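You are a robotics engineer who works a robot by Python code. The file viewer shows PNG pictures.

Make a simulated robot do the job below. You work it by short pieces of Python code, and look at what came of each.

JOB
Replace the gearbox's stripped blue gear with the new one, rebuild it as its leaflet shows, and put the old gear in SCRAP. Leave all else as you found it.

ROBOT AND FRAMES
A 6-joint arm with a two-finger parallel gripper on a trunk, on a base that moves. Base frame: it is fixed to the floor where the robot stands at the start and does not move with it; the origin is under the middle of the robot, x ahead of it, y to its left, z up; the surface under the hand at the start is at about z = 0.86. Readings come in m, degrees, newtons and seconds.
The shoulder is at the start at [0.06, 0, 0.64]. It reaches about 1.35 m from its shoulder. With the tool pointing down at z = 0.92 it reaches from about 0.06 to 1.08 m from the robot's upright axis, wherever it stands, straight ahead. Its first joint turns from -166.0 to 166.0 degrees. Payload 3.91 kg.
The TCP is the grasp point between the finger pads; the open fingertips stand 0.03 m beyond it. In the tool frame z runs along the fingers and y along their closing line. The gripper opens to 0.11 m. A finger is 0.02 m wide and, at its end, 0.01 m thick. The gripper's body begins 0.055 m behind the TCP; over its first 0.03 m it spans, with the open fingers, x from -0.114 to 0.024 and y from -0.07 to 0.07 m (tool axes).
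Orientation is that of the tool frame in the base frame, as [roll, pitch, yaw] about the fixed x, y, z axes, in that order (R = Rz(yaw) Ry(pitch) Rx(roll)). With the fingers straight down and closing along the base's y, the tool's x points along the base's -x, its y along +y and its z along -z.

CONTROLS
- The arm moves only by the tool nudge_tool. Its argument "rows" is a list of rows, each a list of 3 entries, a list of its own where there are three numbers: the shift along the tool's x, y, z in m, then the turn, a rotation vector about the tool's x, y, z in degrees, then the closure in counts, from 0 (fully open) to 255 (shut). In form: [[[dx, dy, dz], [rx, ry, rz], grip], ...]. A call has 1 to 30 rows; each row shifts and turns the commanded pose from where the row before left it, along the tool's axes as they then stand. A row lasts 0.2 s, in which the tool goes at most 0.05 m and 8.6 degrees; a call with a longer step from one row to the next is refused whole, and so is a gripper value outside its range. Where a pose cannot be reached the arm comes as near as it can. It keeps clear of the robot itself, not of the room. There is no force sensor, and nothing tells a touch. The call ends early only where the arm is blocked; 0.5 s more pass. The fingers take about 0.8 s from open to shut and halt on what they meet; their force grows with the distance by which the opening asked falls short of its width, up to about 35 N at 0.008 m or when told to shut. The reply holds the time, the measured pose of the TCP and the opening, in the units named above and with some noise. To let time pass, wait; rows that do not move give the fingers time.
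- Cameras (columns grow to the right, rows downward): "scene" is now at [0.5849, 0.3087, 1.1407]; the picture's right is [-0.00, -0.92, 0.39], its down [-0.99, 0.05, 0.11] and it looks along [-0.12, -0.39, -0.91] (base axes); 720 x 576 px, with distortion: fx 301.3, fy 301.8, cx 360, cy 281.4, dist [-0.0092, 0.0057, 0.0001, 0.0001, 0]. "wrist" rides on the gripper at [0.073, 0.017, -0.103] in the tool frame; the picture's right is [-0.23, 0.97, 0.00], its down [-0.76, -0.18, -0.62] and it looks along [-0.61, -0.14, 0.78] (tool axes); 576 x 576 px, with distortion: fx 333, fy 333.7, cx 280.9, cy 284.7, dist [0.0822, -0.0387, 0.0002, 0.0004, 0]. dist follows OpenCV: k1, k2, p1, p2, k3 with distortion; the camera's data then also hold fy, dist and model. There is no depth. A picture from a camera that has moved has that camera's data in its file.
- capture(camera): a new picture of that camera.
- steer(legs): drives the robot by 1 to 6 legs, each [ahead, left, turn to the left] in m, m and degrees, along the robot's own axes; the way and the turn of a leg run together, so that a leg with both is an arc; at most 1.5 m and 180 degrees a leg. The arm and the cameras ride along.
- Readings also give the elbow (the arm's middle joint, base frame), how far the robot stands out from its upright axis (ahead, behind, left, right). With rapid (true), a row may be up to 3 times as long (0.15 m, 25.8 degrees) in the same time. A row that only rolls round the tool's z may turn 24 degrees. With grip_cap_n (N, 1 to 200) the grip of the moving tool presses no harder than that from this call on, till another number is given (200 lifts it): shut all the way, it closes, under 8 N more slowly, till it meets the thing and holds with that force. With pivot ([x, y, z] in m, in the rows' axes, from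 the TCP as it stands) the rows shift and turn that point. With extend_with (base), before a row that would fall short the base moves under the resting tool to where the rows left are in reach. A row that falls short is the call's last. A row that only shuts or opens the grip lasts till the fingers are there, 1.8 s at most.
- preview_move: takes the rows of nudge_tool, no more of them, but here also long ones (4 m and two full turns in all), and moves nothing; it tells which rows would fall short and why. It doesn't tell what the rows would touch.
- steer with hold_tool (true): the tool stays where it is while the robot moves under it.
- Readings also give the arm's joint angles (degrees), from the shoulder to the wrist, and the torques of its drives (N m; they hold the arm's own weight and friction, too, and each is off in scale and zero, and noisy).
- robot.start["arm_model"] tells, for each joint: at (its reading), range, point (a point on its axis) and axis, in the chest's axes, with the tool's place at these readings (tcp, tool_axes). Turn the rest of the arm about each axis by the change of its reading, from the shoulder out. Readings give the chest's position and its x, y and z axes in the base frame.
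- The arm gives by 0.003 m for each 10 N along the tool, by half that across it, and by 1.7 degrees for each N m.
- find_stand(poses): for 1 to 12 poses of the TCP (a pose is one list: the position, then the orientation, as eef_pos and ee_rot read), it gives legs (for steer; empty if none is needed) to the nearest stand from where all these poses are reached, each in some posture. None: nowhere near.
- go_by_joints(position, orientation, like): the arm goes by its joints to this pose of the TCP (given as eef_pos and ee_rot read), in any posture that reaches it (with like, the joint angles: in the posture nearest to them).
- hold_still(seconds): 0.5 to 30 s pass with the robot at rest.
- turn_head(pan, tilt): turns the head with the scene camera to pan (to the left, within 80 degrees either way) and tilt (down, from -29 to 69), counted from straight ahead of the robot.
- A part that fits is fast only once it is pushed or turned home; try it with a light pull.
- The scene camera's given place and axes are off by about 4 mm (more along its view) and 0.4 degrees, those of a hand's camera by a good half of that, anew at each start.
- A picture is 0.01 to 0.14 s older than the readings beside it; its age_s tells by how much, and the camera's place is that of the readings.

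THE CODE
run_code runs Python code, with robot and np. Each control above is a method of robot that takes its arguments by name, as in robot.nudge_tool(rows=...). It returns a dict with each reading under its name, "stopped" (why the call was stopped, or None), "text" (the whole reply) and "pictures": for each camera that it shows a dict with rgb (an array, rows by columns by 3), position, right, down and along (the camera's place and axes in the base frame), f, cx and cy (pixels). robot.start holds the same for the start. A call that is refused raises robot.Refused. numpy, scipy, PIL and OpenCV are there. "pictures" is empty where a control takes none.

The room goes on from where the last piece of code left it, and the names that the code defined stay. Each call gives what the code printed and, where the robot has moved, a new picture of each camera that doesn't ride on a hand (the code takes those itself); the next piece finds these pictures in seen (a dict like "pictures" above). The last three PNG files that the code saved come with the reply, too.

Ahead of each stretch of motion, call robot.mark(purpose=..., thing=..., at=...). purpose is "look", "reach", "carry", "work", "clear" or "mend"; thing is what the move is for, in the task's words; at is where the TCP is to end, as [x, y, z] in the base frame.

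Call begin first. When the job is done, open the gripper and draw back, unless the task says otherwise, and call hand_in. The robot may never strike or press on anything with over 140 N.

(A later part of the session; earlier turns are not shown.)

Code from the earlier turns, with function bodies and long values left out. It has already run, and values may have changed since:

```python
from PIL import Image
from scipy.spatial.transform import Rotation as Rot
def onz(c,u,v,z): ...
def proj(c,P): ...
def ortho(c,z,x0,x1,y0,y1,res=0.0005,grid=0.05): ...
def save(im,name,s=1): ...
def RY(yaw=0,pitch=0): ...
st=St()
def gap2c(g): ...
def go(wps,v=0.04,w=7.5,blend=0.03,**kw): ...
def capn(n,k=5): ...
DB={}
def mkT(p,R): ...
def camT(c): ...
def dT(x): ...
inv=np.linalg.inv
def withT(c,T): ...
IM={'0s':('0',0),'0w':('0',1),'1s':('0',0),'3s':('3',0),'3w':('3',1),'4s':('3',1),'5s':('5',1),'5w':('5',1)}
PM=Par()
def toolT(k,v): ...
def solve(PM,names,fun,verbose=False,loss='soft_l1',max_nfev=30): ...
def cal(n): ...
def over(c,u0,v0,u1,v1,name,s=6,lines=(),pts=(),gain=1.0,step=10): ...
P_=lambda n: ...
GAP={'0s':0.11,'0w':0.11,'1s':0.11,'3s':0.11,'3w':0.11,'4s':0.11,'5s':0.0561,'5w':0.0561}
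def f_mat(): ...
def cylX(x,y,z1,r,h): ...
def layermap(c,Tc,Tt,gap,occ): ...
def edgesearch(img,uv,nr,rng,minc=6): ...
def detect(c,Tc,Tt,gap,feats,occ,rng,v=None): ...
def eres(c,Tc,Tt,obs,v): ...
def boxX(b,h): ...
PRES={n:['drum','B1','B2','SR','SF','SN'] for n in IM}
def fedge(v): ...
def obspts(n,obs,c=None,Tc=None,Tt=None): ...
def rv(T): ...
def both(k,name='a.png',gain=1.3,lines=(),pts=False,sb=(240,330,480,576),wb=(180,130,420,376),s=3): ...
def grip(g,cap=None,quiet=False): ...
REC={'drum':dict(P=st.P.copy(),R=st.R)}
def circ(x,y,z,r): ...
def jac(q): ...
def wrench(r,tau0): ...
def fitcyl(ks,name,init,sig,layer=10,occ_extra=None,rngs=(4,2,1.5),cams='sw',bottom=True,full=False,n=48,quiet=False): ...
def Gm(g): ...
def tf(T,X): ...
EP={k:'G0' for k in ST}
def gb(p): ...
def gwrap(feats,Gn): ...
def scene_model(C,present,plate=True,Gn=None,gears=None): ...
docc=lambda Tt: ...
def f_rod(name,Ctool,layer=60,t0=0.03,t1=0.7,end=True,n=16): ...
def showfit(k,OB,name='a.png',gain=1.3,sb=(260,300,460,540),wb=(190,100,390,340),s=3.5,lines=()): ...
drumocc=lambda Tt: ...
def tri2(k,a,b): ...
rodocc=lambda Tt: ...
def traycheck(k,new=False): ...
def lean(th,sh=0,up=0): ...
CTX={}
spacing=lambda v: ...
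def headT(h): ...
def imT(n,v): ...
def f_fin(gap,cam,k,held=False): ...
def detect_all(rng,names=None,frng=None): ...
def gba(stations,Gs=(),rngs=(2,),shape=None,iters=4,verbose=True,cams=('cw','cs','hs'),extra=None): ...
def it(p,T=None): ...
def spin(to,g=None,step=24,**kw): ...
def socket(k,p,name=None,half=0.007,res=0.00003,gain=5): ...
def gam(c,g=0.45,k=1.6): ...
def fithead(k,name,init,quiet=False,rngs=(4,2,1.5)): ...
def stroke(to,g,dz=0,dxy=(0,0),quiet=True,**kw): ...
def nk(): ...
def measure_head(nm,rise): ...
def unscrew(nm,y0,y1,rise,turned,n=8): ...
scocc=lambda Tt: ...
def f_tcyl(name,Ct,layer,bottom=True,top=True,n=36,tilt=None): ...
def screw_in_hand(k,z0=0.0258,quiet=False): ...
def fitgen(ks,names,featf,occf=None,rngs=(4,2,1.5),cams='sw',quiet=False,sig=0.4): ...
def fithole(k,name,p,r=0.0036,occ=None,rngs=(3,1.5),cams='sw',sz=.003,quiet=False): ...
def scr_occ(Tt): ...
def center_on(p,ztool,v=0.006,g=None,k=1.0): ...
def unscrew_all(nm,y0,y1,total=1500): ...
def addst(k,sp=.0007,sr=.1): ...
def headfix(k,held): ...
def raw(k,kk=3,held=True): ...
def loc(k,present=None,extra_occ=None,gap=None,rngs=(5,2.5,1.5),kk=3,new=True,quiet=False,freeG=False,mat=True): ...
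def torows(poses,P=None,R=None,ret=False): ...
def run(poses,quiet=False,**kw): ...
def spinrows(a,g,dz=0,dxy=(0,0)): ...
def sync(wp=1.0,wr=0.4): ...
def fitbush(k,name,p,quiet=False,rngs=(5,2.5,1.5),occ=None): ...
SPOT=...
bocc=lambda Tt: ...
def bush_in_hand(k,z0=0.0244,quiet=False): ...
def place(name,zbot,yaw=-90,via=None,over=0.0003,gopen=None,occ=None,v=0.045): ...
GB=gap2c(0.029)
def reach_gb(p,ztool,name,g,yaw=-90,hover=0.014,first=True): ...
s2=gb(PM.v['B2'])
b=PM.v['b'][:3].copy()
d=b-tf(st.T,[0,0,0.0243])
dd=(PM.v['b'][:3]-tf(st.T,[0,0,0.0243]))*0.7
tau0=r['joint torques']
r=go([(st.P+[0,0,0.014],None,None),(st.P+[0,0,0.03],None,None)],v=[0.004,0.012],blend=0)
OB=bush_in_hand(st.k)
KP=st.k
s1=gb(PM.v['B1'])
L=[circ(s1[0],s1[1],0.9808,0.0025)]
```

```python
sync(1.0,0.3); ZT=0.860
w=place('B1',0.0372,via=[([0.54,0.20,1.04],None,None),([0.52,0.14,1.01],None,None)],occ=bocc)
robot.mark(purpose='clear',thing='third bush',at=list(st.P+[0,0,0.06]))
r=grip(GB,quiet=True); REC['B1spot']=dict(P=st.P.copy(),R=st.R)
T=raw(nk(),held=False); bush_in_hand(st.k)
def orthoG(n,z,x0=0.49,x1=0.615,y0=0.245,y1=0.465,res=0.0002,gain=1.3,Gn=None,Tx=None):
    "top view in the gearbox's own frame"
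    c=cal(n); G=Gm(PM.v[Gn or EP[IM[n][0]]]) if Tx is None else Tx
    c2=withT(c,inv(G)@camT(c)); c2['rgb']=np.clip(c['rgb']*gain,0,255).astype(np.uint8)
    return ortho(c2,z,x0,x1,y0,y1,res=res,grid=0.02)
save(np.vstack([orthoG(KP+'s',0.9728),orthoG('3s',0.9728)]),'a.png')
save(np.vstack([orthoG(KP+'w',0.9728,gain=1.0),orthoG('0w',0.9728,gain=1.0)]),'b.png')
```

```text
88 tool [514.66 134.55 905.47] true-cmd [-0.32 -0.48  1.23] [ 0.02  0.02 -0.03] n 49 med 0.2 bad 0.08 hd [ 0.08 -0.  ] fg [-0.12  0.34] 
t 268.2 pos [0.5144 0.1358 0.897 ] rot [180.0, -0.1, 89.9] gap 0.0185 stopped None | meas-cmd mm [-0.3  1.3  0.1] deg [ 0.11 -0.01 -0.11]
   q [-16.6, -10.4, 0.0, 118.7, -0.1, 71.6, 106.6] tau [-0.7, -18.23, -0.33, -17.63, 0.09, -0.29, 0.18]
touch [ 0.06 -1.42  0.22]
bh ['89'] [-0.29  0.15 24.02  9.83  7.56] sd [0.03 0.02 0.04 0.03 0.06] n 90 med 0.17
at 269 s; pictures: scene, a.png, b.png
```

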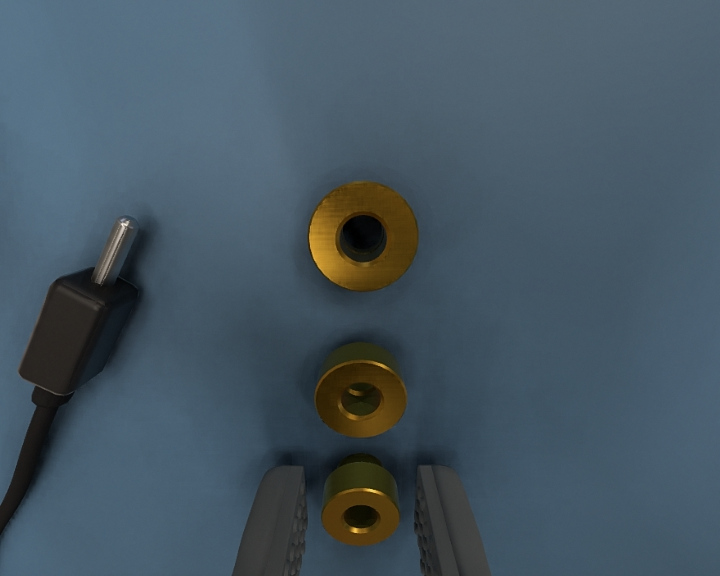

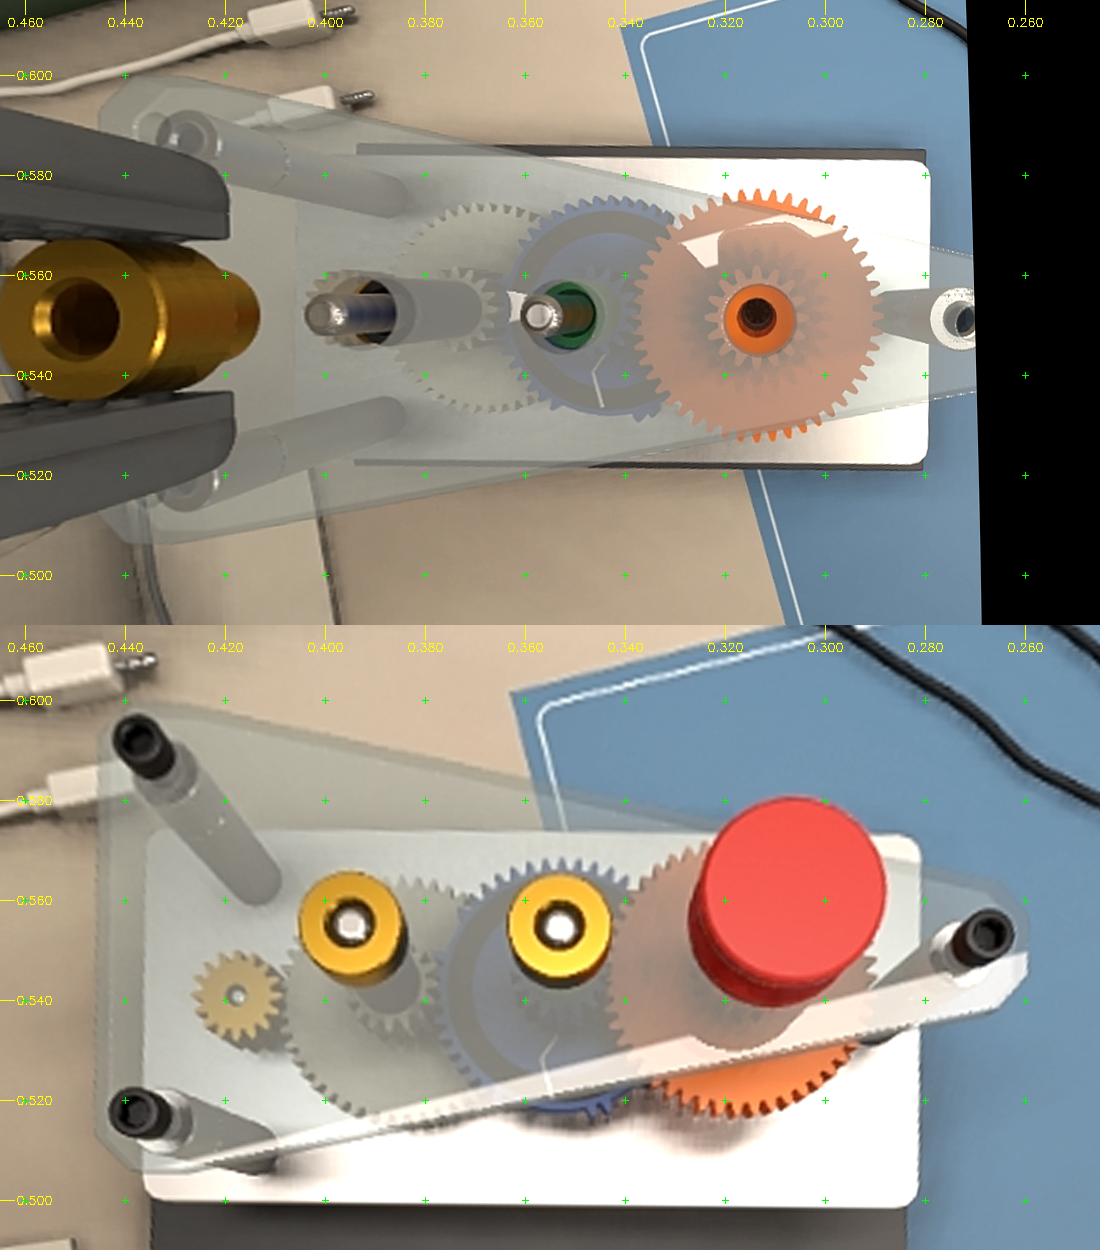

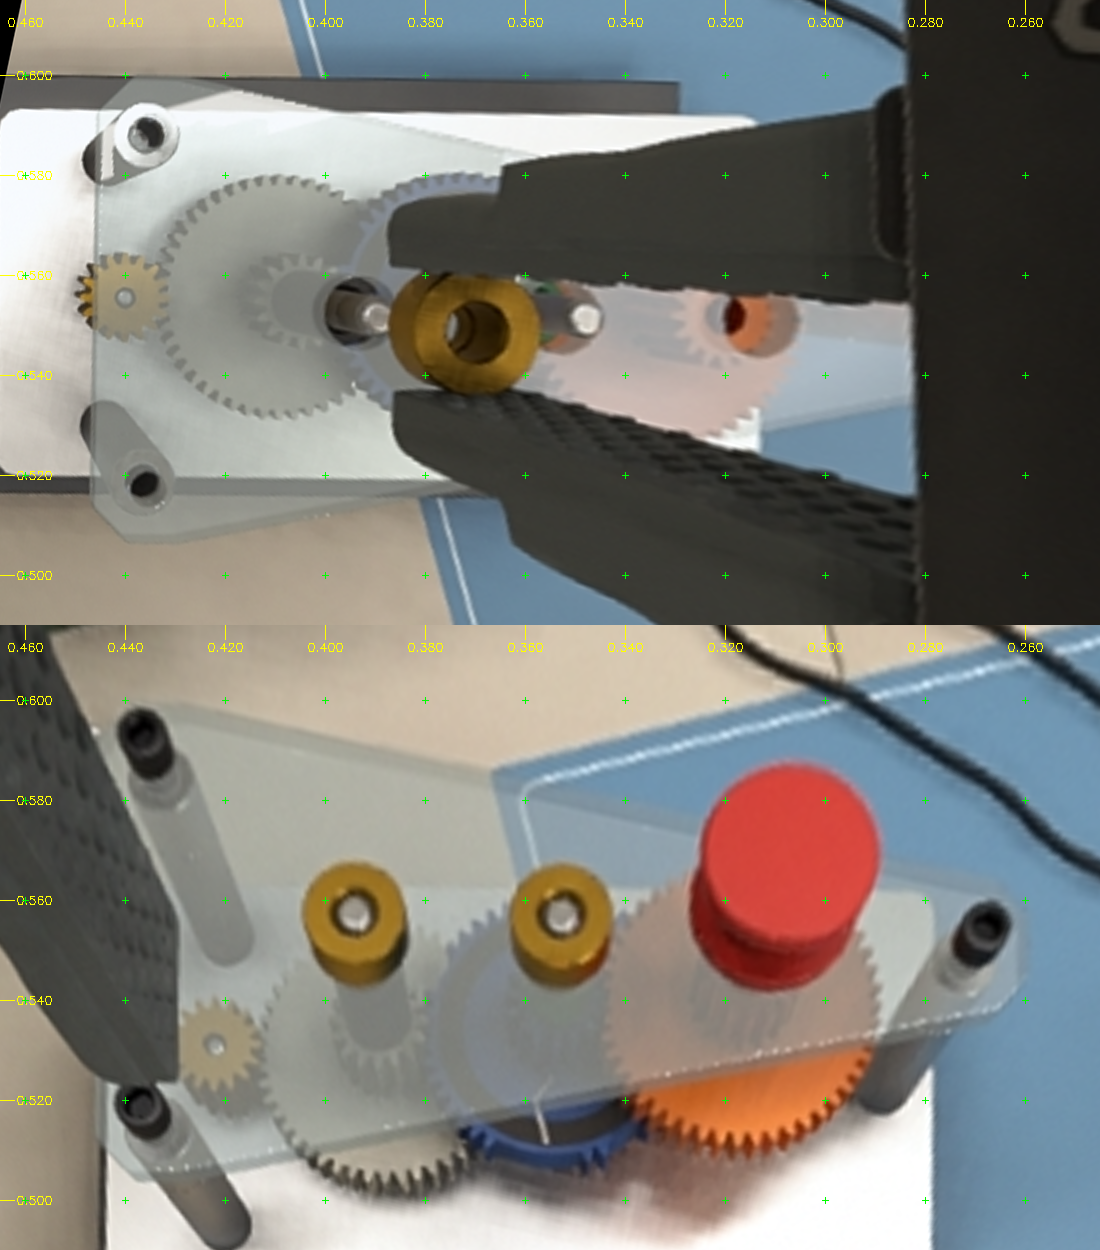

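```python
# the plate's own frame: origin on the middle hole, top face; y along the shafts toward the wide end
TH0=-0.0095; PL0=mkT(np.array([0.55193,0.35299,0.9728]),Rot.from_euler('z',TH0))
def plateT(): return Gm(PM.v[st.G])@PL0
def gyaw(): return -90+np.degrees(PM.v[st.G][2]+TH0)
pg=tf(plateT(),[0,0.0115,-0.0085]); print(pg,gyaw())
q=st.P.copy()
robot.mark(purpose='reach',thing='clear top plate',at=[float(pg[0]),float(pg[1]),float(pg[2]+0.0309)])
r=go([(q+[0,0,0.03],None,None),([0.52,0.15,1.0],None,gap2c(0.04)),([pg[0]-0.003,0.23,1.045],RY(gyaw()),gap2c(0.084)),([pg[0],pg[1],1.04],None,None),([pg[0],pg[1],1.02],None,None)],v=[0.025,0.045,0.045,0.04,0.014],blend=[0.015,0.03,0.03,0.015]); st.yaw=gyaw()
T=loc(nk(),freeG=True,rngs=(6,3,1.5)); KP2=st.k
PLV=np.array([[0.0465,0.0775],[0.0465,0.0865],[0.040,0.093],[-0.040,0.093],[-0.0465,0.0865],[-0.0465,0.0775],[-0.011,-0.0875],[-0.0045,-0.094],[0.0045,-0.094],[0.011,-0.0875]])
PLH=[(0,0.04,0.0072),(0,0,0.0072),(0,-0.04,0.0072),(0.036,0.082,0.0035),(-0.036,0.082,0.0035),(0,-0.0828,0.0035)]
def platelines(Tp,z=0): return [tf(Tp,np.c_[np.r_[PLV,PLV[:1]],np.full(11,z)])]+[tf(Tp,circ(x,y,z,r_)) for x,y,r_ in PLH]
def dense(L): return [np.concatenate([np.linspace(a,b,8) for a,b in zip(l[:-1],l[1:])]) if len(l)<20 else l for l in L]
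over(cal(KP2+'s'),190,40,540,576,'a.png',2.4,dense(platelines(plateT())),gain=1.2,step=20); over(cal(KP2+'w'),100,0,480,380,'b.png',3,dense(platelines(plateT())),step=20)
```

```text
[0.54854269 0.36240774 0.9643    ] -92.03377859529192
t 272.2 pos [0.5481 0.3632 1.0199] rot [-180.0, 0.1, 87.9] gap 0.0847 stopped None | meas-cmd mm [-0.5  0.7 -0.1] deg [-0.09 -0.01 -0.11]
   q [-36.7, 1.0, 0.0, 94.3, -0.1, 84.6, 128.8] tau [-2.07, -33.02, 0.34, -17.99, 0.13, -0.17, 0.09]
90 tool [ 548.28  362.95 1020.03] true-cmd [-0.29  0.49  0.  ] [-0.06  0.01 -0.08] n 359 med 0.11 bad 0.0 hd [-0.03  0.04] fg [-0.   -0.09] G [ -3.79  -1.82 -26.4 ]
at 272 s; pictures: scene, a.png, b.png
```

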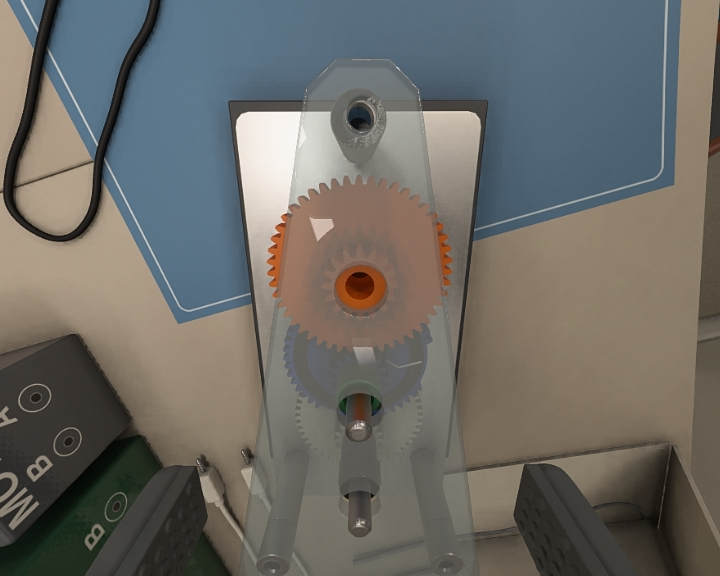

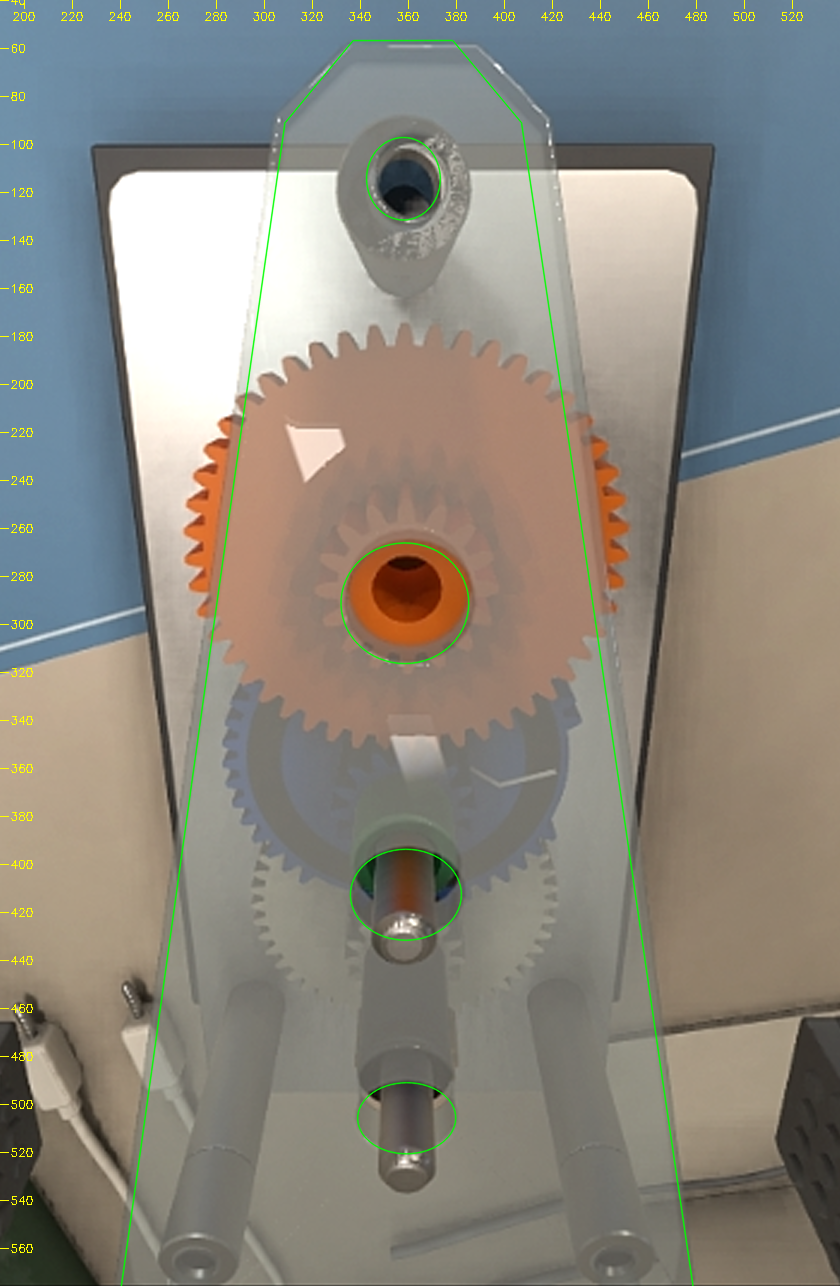

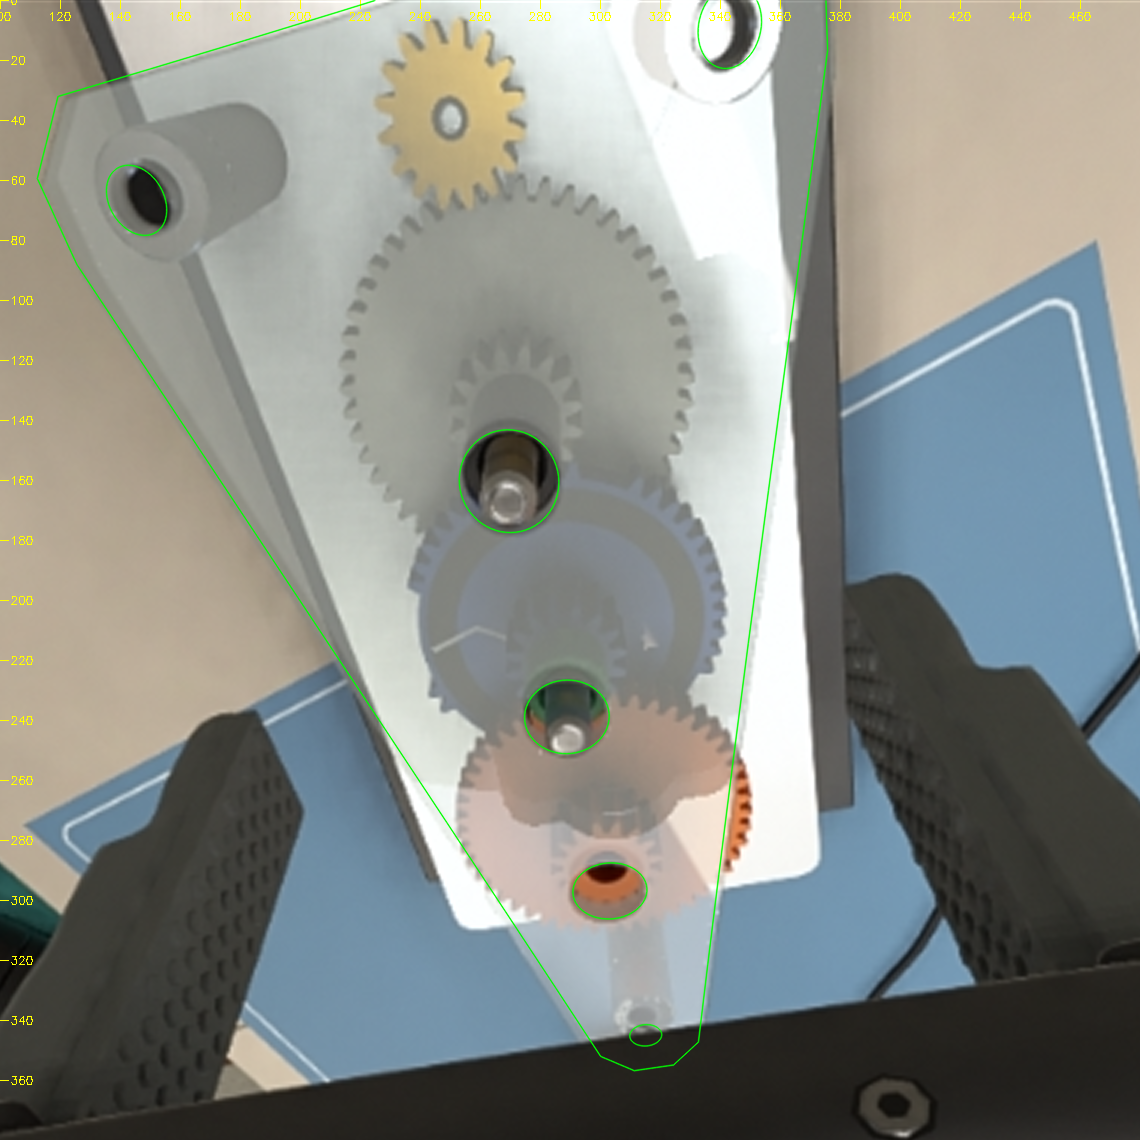

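```python
PM.add('pshape',[0.0465,0.0775,0.0865,0.040,0.093,0.0126,-0.0875,0.0062,-0.0935,0.0055],[.001,.003,.002,.002,.001,.001,.002,.002,.001,.001])
def pverts(s):
    w1,ya,yb,w2,y2,w3,y3,w4,y4,th=s
    return np.array([[w1,ya],[w1,yb],[w2,y2],[-w2,y2],[-w1,yb],[-w1,ya],[-w3,y3],[-w4,y4],[w4,y4],[w3,y3]])
def f_plate(Tfun,C,T,layer=7):
    "Tfun(v,T): the plate's pose"
    Cp=tf(inv(Tfun(PM.v,T)),C); V=pverts(PM.v['pshape']); out=[]
    for i in range(10):
        a,b=V[i],V[(i+1)%10]; n=np.array([(b-a)[1],-(b-a)[0]]); n/=np.linalg.norm(n); s=n@(Cp[:2]-a)/abs(Cp[2])
        def fn(v,T,t,i=i,bot=s>0):
            V=pverts(v['pshape']); X=V[i]+t[:,None]*(V[(i+1)%10]-V[i]); return tf(Tfun(v,T),np.c_[X,np.full(len(t),-v['pshape'][9] if bot else 0)])
        Lg=np.linalg.norm(b-a); out.append(('plate',fn,np.linspace(.25,.75,5) if Lg<0.02 else np.linspace(.04,.96,int(Lg/0.004)),layer))
    return out
def plate_from(ks,name,names,rngs=(5,2.5,1.5),quiet=False):
    OB={}
    for rng in rngs:
        for k in ks:
            Tfun=lambda v,T,k=k: Gm(v[EP[k]] if k not in GK else GK[k])@PL0@dT(v[name])
            for c in 'sw':
                nn=k+c
                if nn not in IM: continue
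                Tc=imT(nn,PM.v); Tt=toolT(k,PM.v); occ=[(tf(Gm(PM.v[EP[k]]),cylX(*PM.v[n])),10) for n in PRES[nn]]
                if CTX[k]['occ']: occ+=CTX[k]['occ'](Tt)
                OB[nn]=detect(DB[nn],Tc,Tt,GAP[nn],f_plate(Tfun,Tc[:3,3],Tt),occ,rng)
        TT={nn:(imT(nn,PM.v),toolT(nn[:-1],PM.v)) for nn in OB}
        f=lambda v: np.concatenate([eres(DB[nn],*TT[nn],OB[nn],v) for nn in OB])/0.4
        solve(PM,names,f)
    e=f(PM.v)*.4
    if not quiet:
        for n in names: print(n,np.round(PM.v[n]*1000,2),'sd',np.round(PM.sd[n]*1000,2),'n',len(e),'med',round(float(np.median(np.abs(e))),2))
    return OB
GK={}
PM.add('pl0',np.zeros(6),[.001,1e-6,.001,.001,.001,.01])
OB=plate_from(['0','3','5','6','8'],'pl0',['pl0','pshape'])
PM.add('plnow',PM.v['pl0'],[.001,.001,.0002,.001,.001,.01])
OB=plate_from([KP2],'plnow',['plnow'])
showfit(KP2,OB,sb=(220,40,500,576),wb=(100,0,400,380),s=2.4,gain=1.1)
```

```text
pl0 [ 0.01 -0.   -0.14 -0.48 -0.58 -0.91] sd [0.01 0.   0.06 0.52 0.85 0.25] n 597 med 0.27
pshape [ 47.08  76.37  86.1   40.34  93.1   12.84 -87.41   6.03 -93.66   5.16] sd [0.07 0.37 0.28 0.3  0.08 0.04 0.17 0.12 0.04 0.15] n 597 med 0.27
plnow [-0.23 -0.42 -0.31 -0.43 -0.72 -7.55] sd [0.02 0.03 0.06 0.71 0.99 0.29] n 176 med 0.3
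at 272 s; pictures: a.png
```

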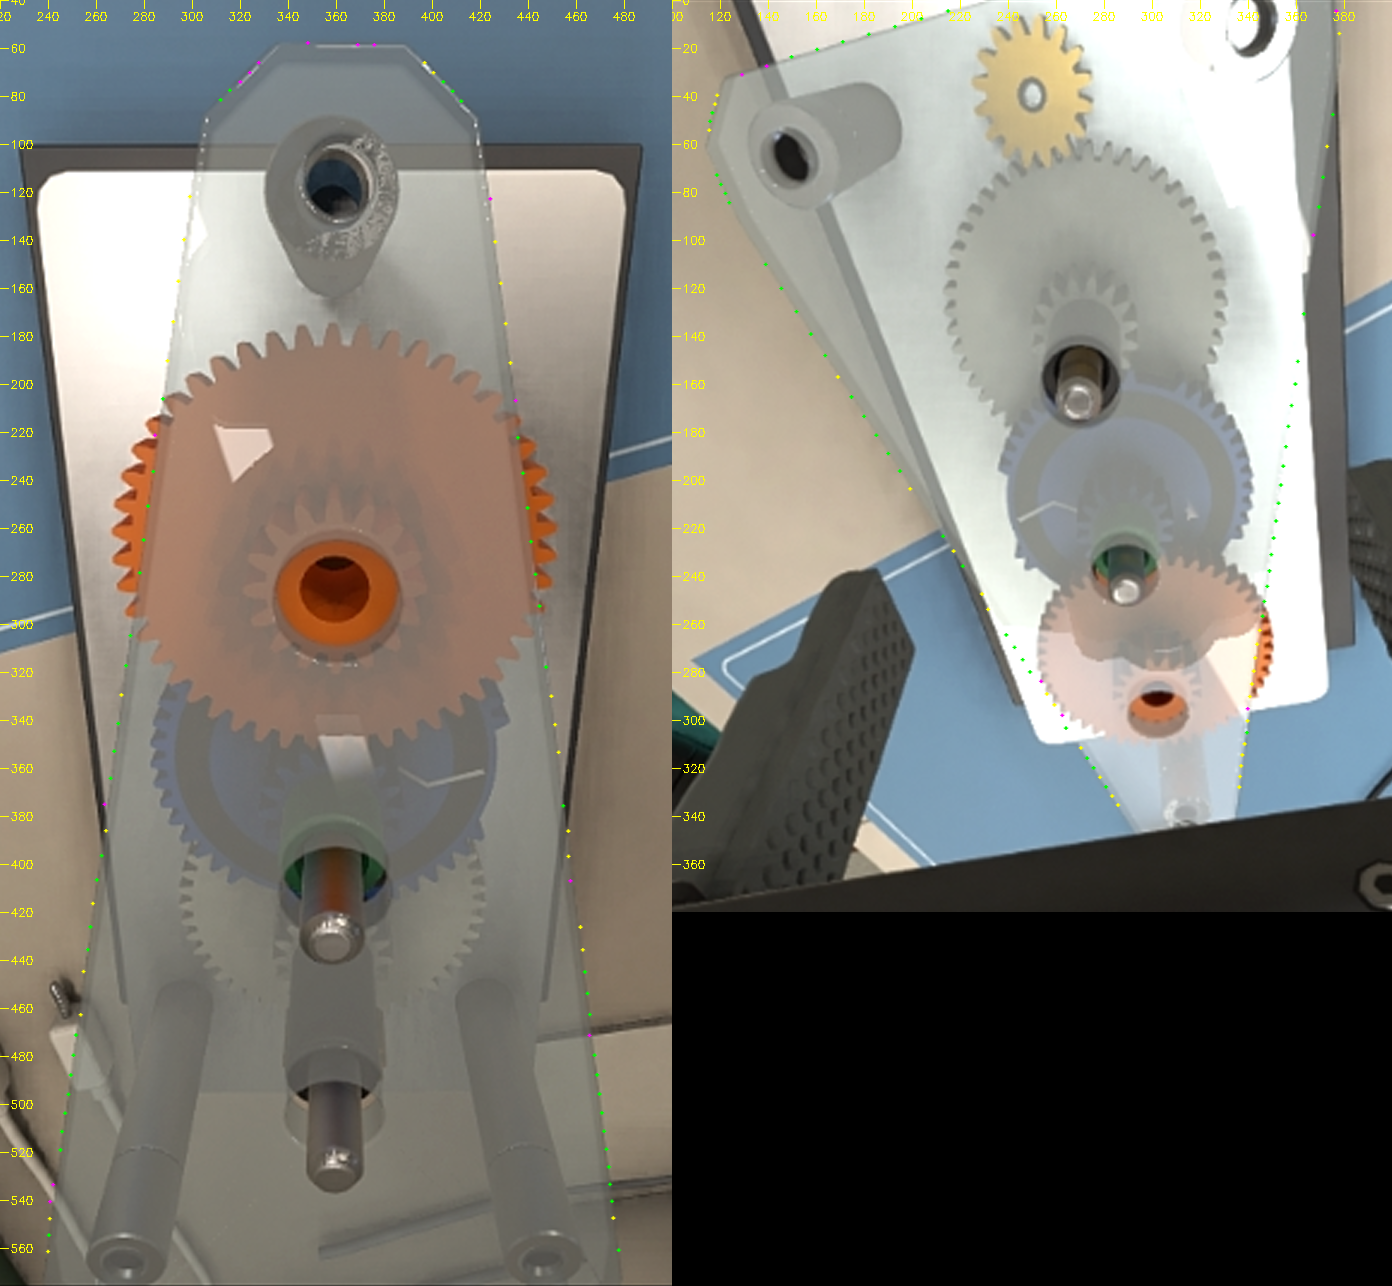

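```python
Tp=plateT()@dT(PM.v['plnow']); sync(1.0,0.5)
pg=tf(Tp,[0,0.0115,-0.0082]); yw=-90+np.degrees(np.arctan2(Tp[1,0],Tp[0,0])); print(pg,yw)
r=go([(pg+[0,0,0.0309],RY(yw),gap2c(0.079))],v=0.01); st.yaw=yw
T=loc(nk(),freeG=True); Tp=plateT()@dT(PM.v['plnow']); print('grip point in tool',it(tf(Tp,[0,0.0115,-0.0082])),'plate yaw vs tool',np.round(rv(T@inv(mkT([0,0,0],RY(-90)))@inv(Tp)),2))
both(st.k,sb=(160,300,560,576),wb=(120,100,460,376),s=1.9,gain=1.2)
```

```text
[0.54840324 0.36225349 0.96428538] -92.48976220529373
t 273.7 pos [0.5484 0.3625 0.9948] rot [-179.9, 0.3, 87.6] gap 0.0784 stopped None | meas-cmd mm [-0.   0.3 -0.4] deg [-0.26  0.1   0.13]
   q [-36.7, 1.1, 0.0, 96.9, -0.1, 82.2, 129.2] tau [-1.18, -33.78, -0.16, -18.48, 0.06, -0.07, 0.05]
91 tool [548.19 362.21 994.39] true-cmd [-0.26 -0.02 -0.84] [-0.3   0.22  0.05] n 230 med 0.11 bad 0.02 hd [-0.04  0.04] fg [0.01 0.1 ] G [ -3.82  -1.77 -25.58]
grip point in tool [ 0.28  0.29 30.1 ] plate yaw vs tool [-0.31  0.27 -0.04]
at 274 s; pictures: scene, a.png
```

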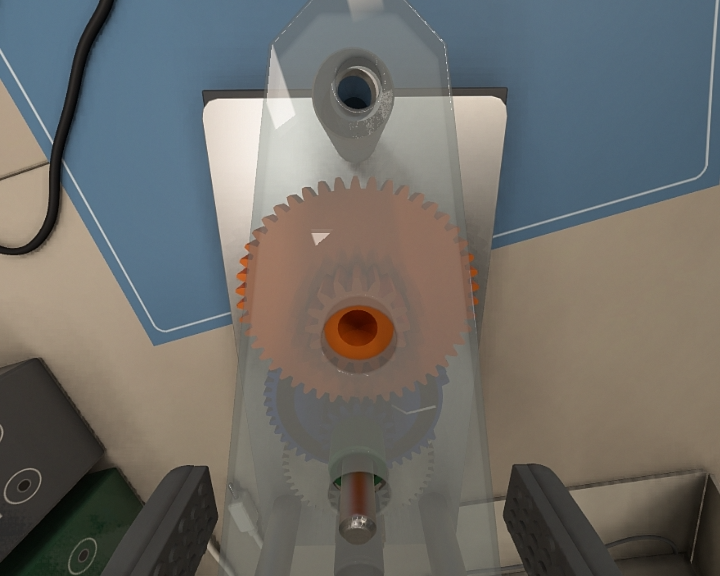

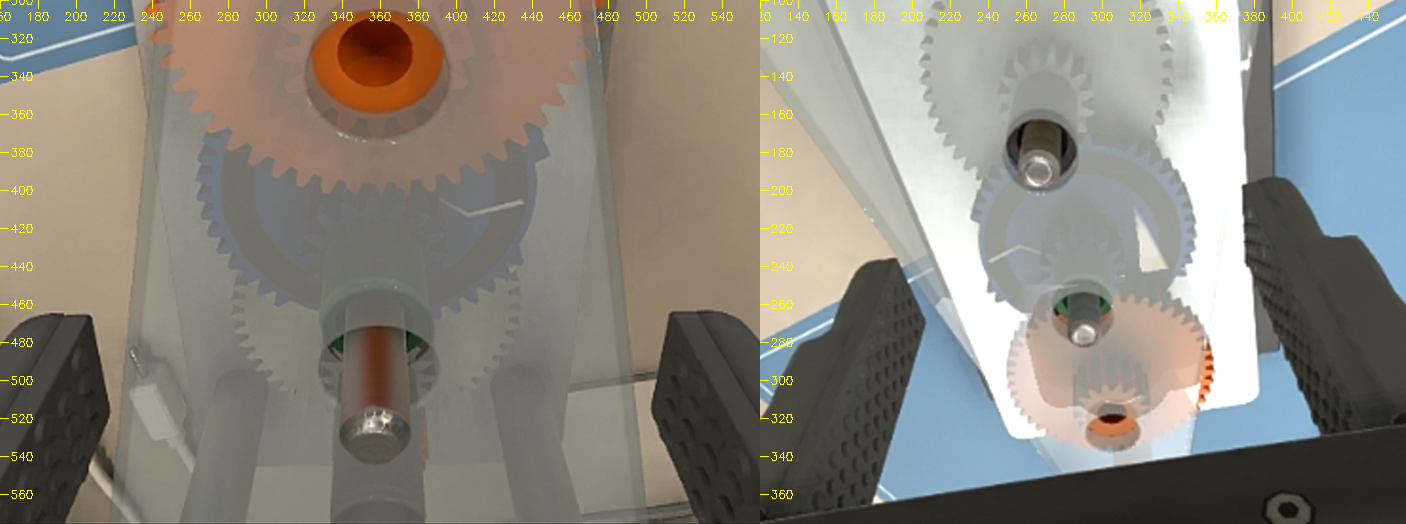

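```python
robot.mark(purpose='carry',thing='clear top plate',at=[0.78,-0.18,0.90])
Tp0=plateT()@dT(PM.v['plnow'])
r=grip(255,cap=18)
r=go([(st.P+[0,0,0.006],None,None)],v=0.003)
st.plate=False
def plocc(Tt): 
    V=pverts(PM.v['pshape']); Tp=Tt@st.PH; return [(tf(Tp,np.r_[np.c_[V,np.zeros(10)],np.c_[V,np.full(10,-.0055)]]),6)]
st.PH=inv(st.T)@Tp0
def plate_in_hand(k,rngs=(6,3,1.5),quiet=False):
    PM.add('ph',np.zeros(6),[.001,.002,.001,.02,.01,.02]); PH=st.PH.copy()
    OB=fitgen([k],['ph'],lambda C,Tt,c: f_plate(lambda v,T: T@PH@dT(v['ph']),C,Tt),rngs=rngs,quiet=quiet); st.PH=PH@dT(PM.v['ph']); return OB
T=loc(nk(),extra_occ=plocc,freeG=True); OB=plate_in_hand(st.k)
D=inv(plateT()@dT(PM.v['pl0']))@T@st.PH; print('plate vs seat',np.round(D[:3,3]*1000,2),np.round(rv(D),2))
showfit(st.k,OB,sb=(180,0,540,576),wb=(90,0,420,380),s=2.0,gain=1.1)
```

```text
t 274.5 pos [0.5485 0.3626 0.9944] rot [-179.6, 0.3, 87.5] gap 0.0704 stopped None | meas-cmd mm [ 0.1  0.4 -0.8] deg [-0.24  0.4   0.03]
   q [-36.7, 1.1, 0.0, 96.9, -0.1, 82.2, 129.2] tau [-2.39, -32.93, -0.4, -17.29, 0.06, -0.1, 0.02]
t 275.7 pos [0.5499 0.3625 0.9985] rot [-179.6, 0.3, 87.5] gap 0.0703 stopped None | meas-cmd mm [ 1.5  0.3 -2.7] deg [-0.24  0.4   0.03]
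   q [-36.7, 1.1, 0.0, 96.3, -0.1, 82.9, 129.2] tau [-1.91, -34.61, -0.08, -19.14, 0.14, -0.16, 0.08]
92 tool [548.74 362.19 999.73] true-cmd [ 0.29 -0.04 -1.5 ] [-0.38  0.35  0.05] n 184 med 0.11 bad 0.02 hd [-0.04  0.04] fg [0.02 0.06] G [ -3.78  -1.74 -25.23]
ph ['92'] [ -0.36   0.1    0.49   0.67 -13.56   0.82] sd [0.07 0.03 0.07 0.94 6.83 0.53] n 109 med 0.26
plate vs seat [-0.13 -0.38  5.68] [-0.05 -0.65 -0.36]
at 276 s; pictures: scene, a.png
```

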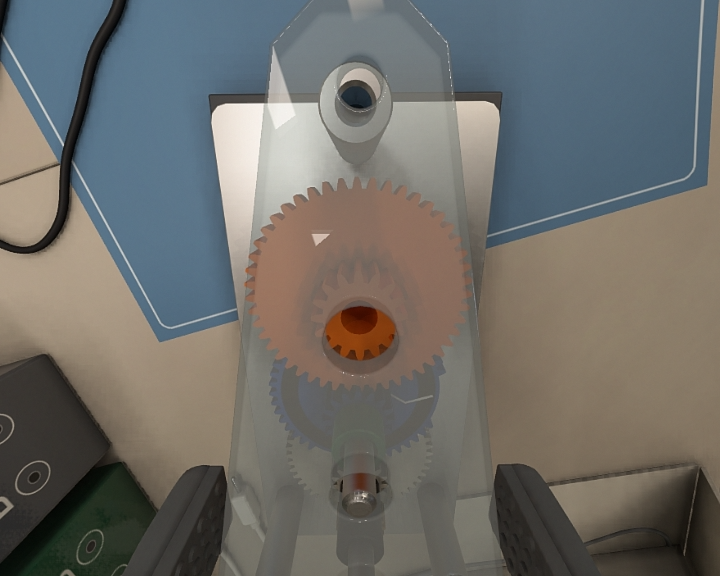

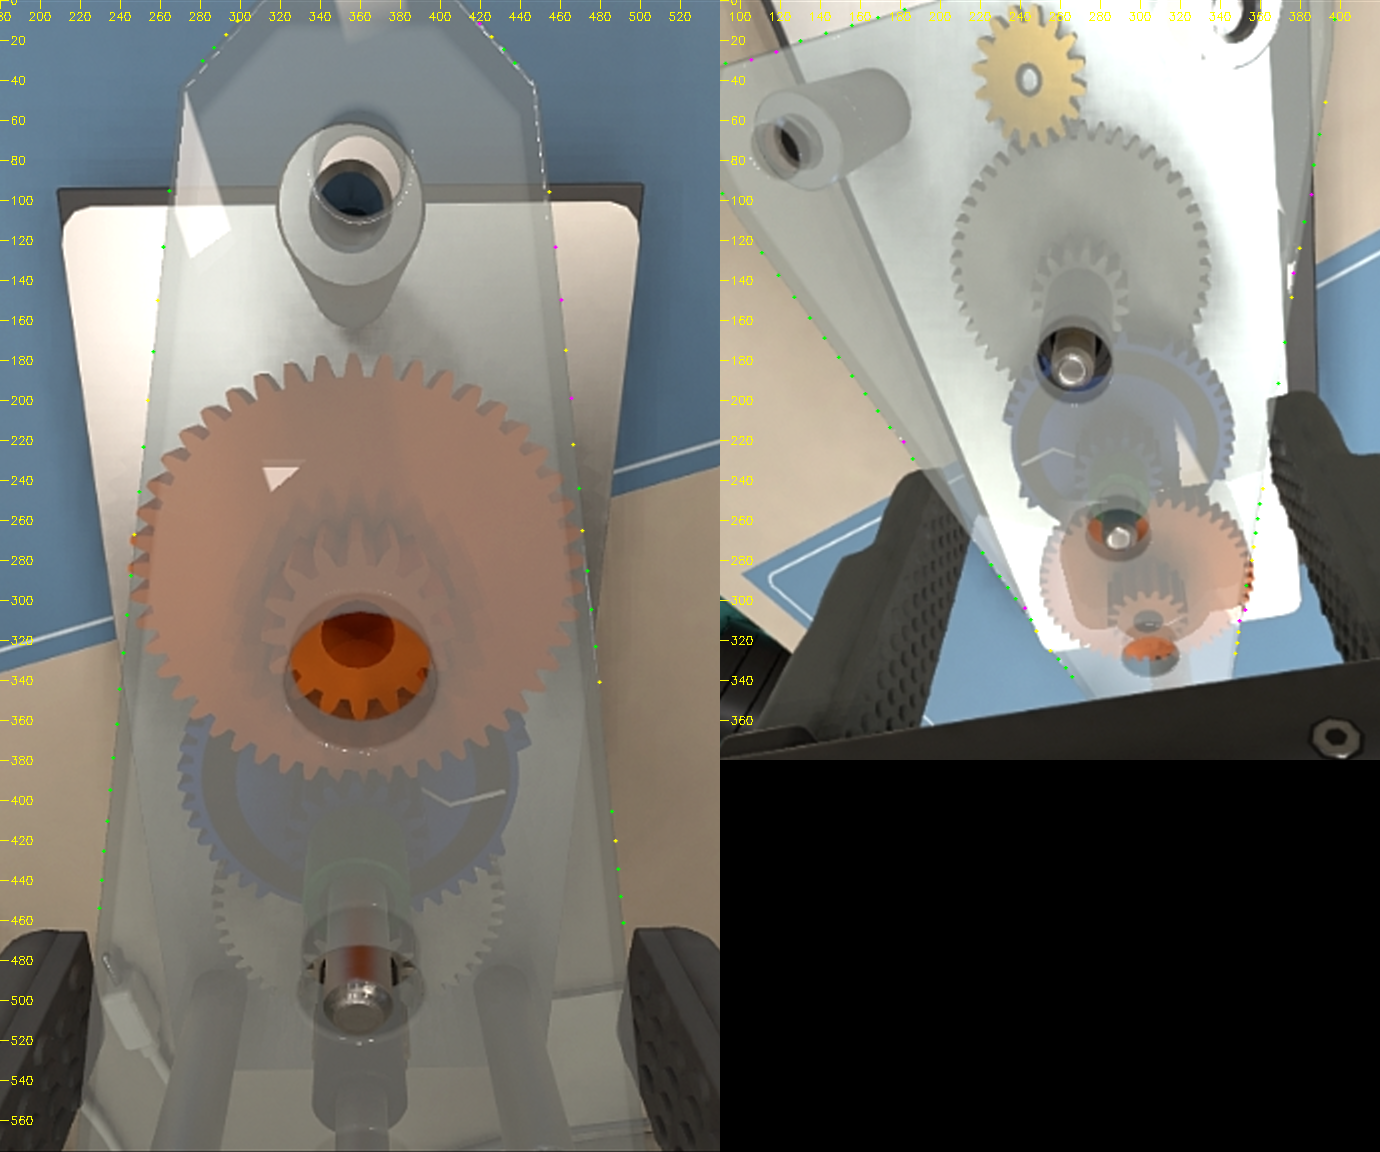

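```python
sync(1.0,0.4); p=st.P.copy()
r=go([(p+[0,0,0.014],None,None),(p+[0,0,0.05],None,None),([0.66,0.13,1.06],RY(-85),None),([0.755,-0.07,1.05],RY(-75.4),None)],v=[0.005,0.02,0.04,0.04],blend=[0,0.02,0.08]); st.yaw=-75.4
T=raw(nk()); KR=st.k; plate_in_hand(KR)
Image.fromarray(np.hstack([DB[KR+'s']['rgb'],DB[KR+'w']['rgb']])).resize((1944,864),Image.LANCZOS).save('a.png')
```

```text
t 280.5 pos [ 0.7538 -0.0706  1.0498] rot [-179.9, -0.1, 104.7] gap 0.0703 stopped None | meas-cmd mm [-1.2 -0.6 -0.2] deg [0.05 0.16 0.11]
   q [5.8, 9.8, 0.0, 80.7, 0.2, 89.5, 69.5] tau [-1.74, -46.58, 0.21, -18.13, 0.11, -0.3, 0.14]
ph ['93'] [ -0.17  -0.33  -0.32   7.03 -14.39   0.66] sd [0.08 0.03 0.09 0.94 7.29 0.49] n 115 med 0.31
at 281 s; pictures: scene, a.png
```

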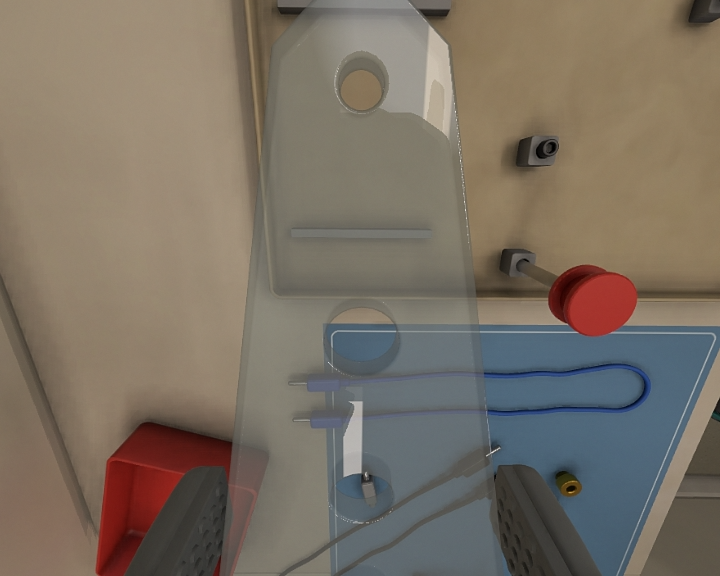

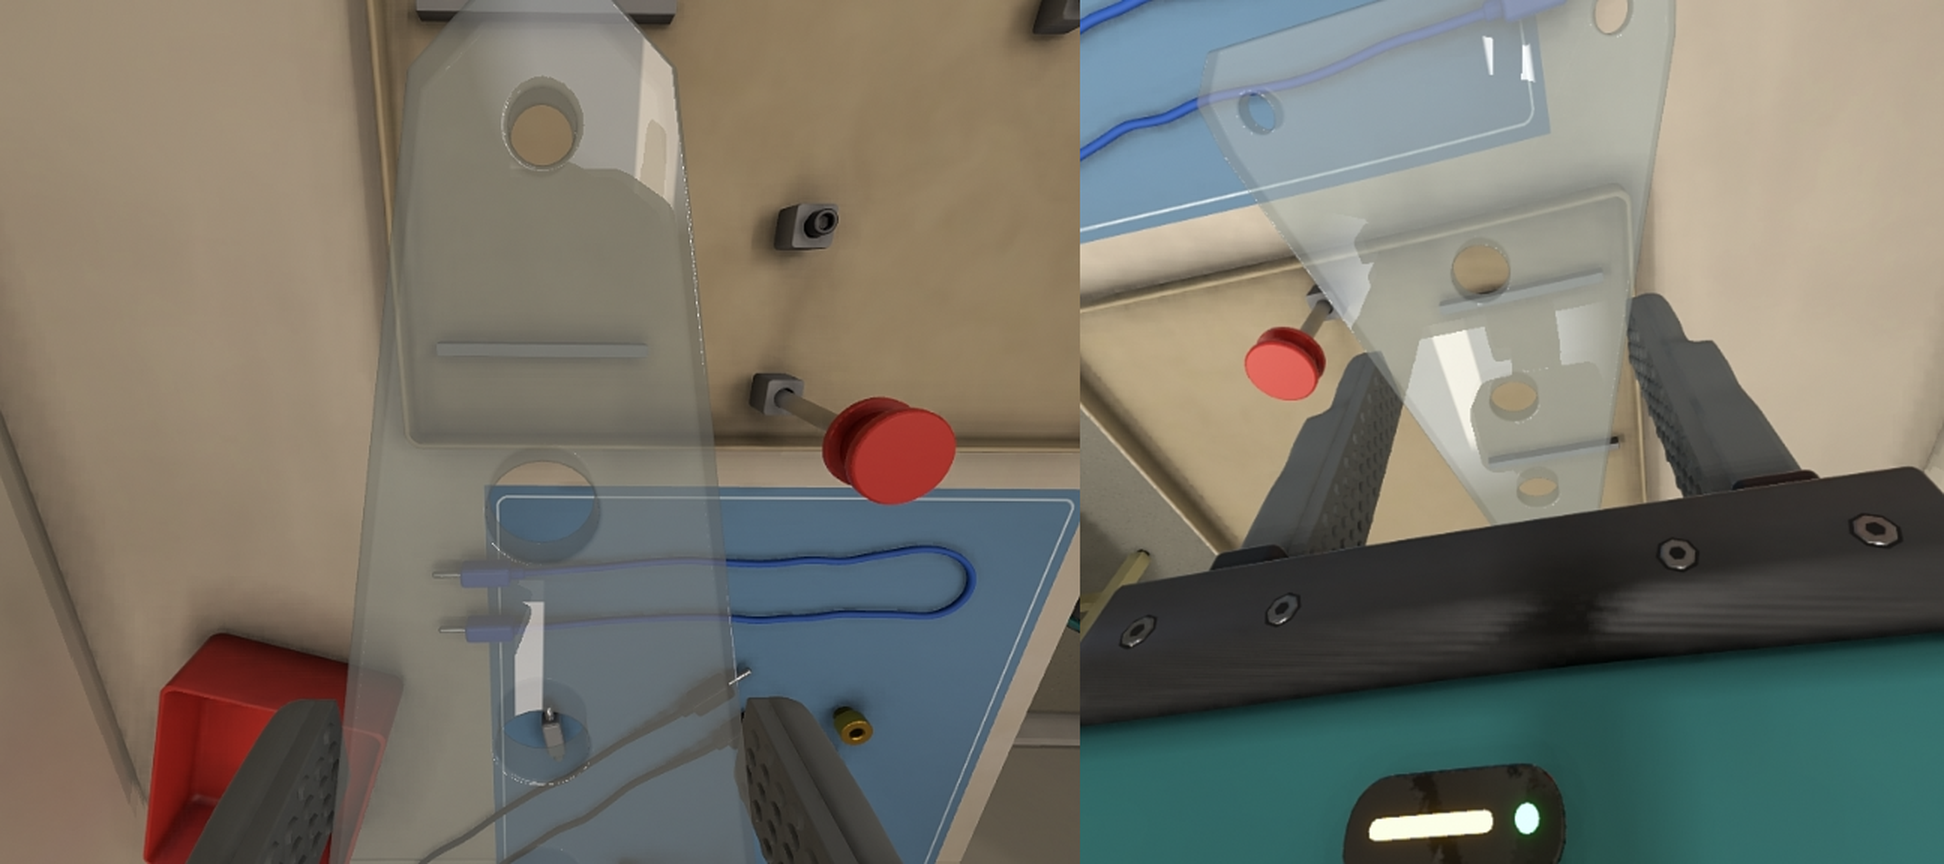

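```python
for nm,a,b in [('r1a',(292,233),(1603/1.5-720,276/1.5)),('r1b',(431,234.5),(1441/1.5-720,308/1.5)),('r2a',(279,4),(1618/1.5-720,443/1.5)),('r2b',(451,5),(1491/1.5-720,462/1.5))]:
    p,res=tri2(KR,a,b); print(nm,np.round(p,4),res)
print('rim',tri2(KR,(273,295.5),(1627/1.5-720,190/1.5)),[np.round(onz(cal(KR+'s'),u,v,0.878),4) for u,v in [(360,298),(440,299)]])
robot.mark(purpose='look',thing='driver in the tray',at=list(st.P))
r=robot.turn_head(pan=15,tilt=-29); st.last=r
SD=capn('scene',3); SD=withT(SD,camT(SD)@dT(PM.v['cs']))
L=[np.linspace([0.864,-0.352,0.86],[0.864,-0.352,1.1],25)]
over(SD,0,0,720,576,'a.png',1.8,L,step=0); print(proj(SD,[[0.864,-0.352,z] for z in (0.89,0.95,1.0,1.05)]).round())
```

```text
r1a [ 0.812  -0.1042  0.8703] [0.0004, 0.0004]
r1b [ 0.718  -0.1274  0.869 ] [0.0004, 0.0004]
r2a [ 0.8436 -0.2298  0.8685] [0.0003, 0.0003]
r2b [ 0.7496 -0.2549  0.8661] [0.0014, 0.0014]
rim (array([ 0.81555688, -0.0579478 ,  0.87636934]), [0.0002, 0.0002]) [array([ 0.7546, -0.0724,  0.878 ]), array([ 0.6989, -0.0861,  0.878 ])]
[[406. 253.]
 [395. 206.]
 [381. 145.]
 [358.  42.]]
at 282 s; pictures: scene, a.png
```

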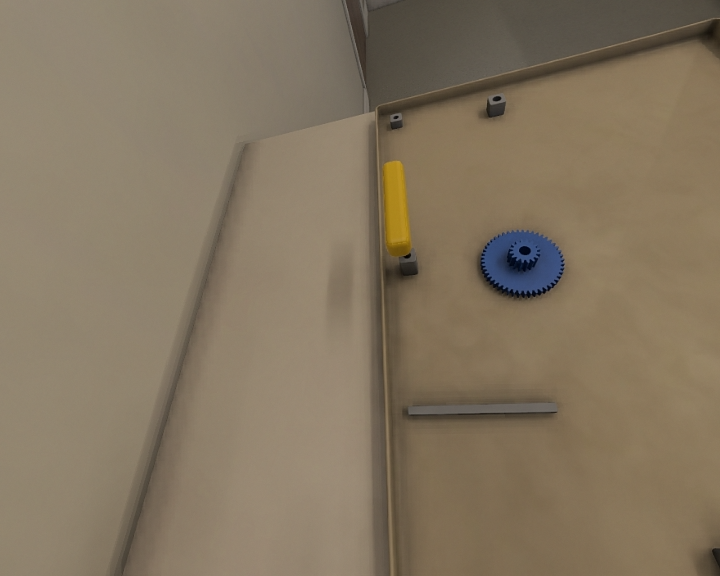

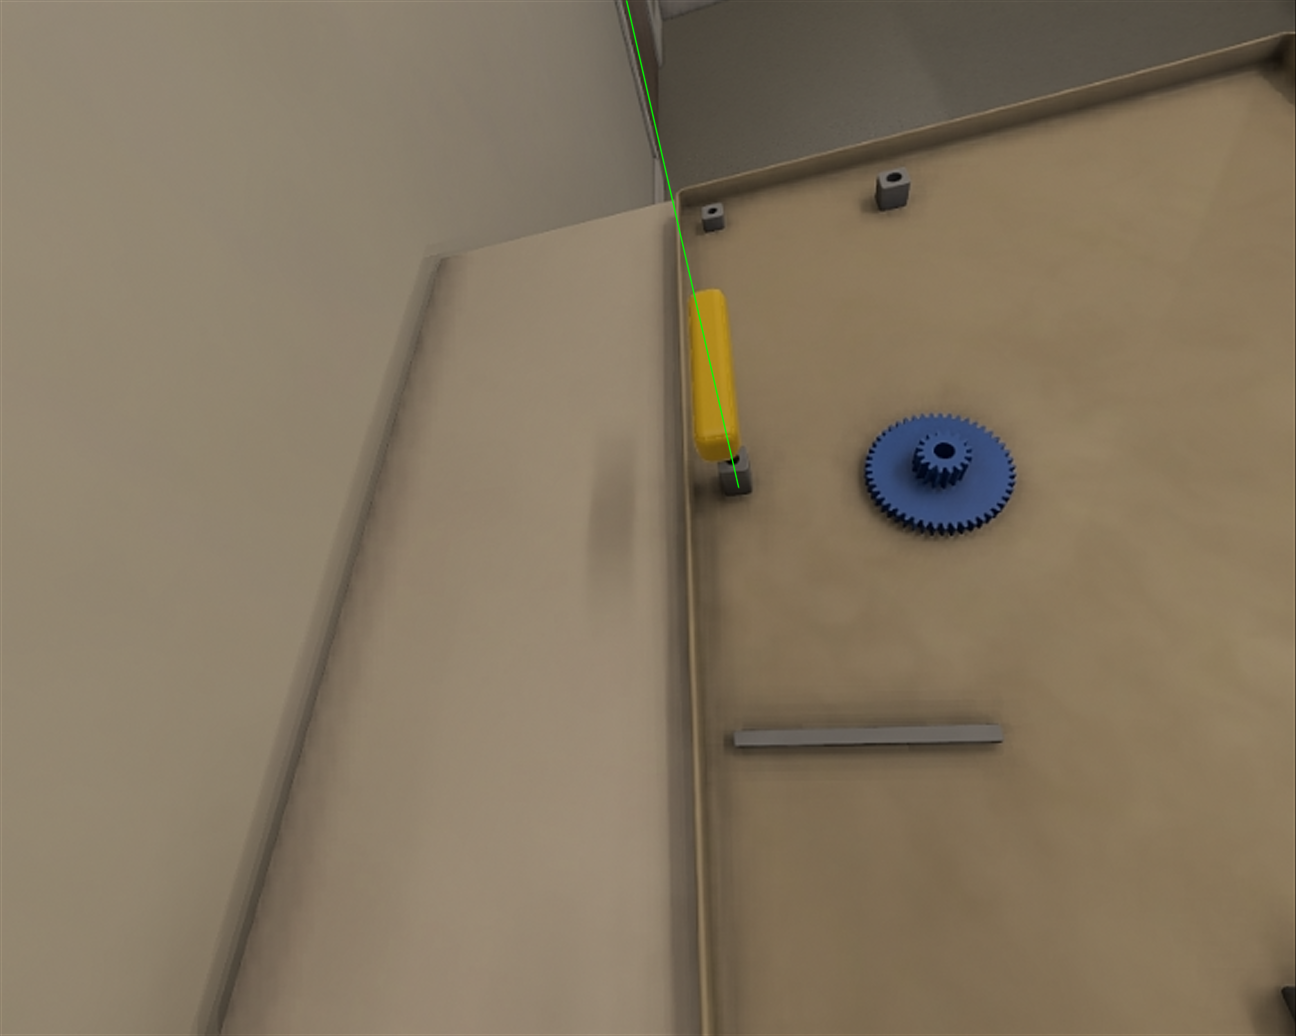

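```python
r=robot.turn_head(pan=0,tilt=18); st.last=r
print(r['text'][:1200])
```

```text
t: 283.6
eef_pos: [0.7538, -0.0705, 1.0497]
ee_rot: [-179.9, -0.1, 104.7]
finger_gap: 0.0703
joint angles: [5.8, 9.8, 0.0, 80.7, 0.2, 89.5, 69.5]
joint torques: [-1.05, -46.09, -0.12, -18.96, 0.07, -0.29, 0.11]
elbow: [0.2056, -0.0148, 1.218]
robot x, y, heading: [-0.0022, -0.0007, -0.0]
stands out: [0.818, 0.305, 0.305, 0.305]
chest position: [0.0633, 0.0, 0.638]
chest axes: [[1.0, 0.0, -0.0039], [0.0, 1.0, 0.0003], [0.0039, -0.0003, 1.0]]
head pan, tilt: [0.0, 18.0]
at 284 s; pictures: scene
```

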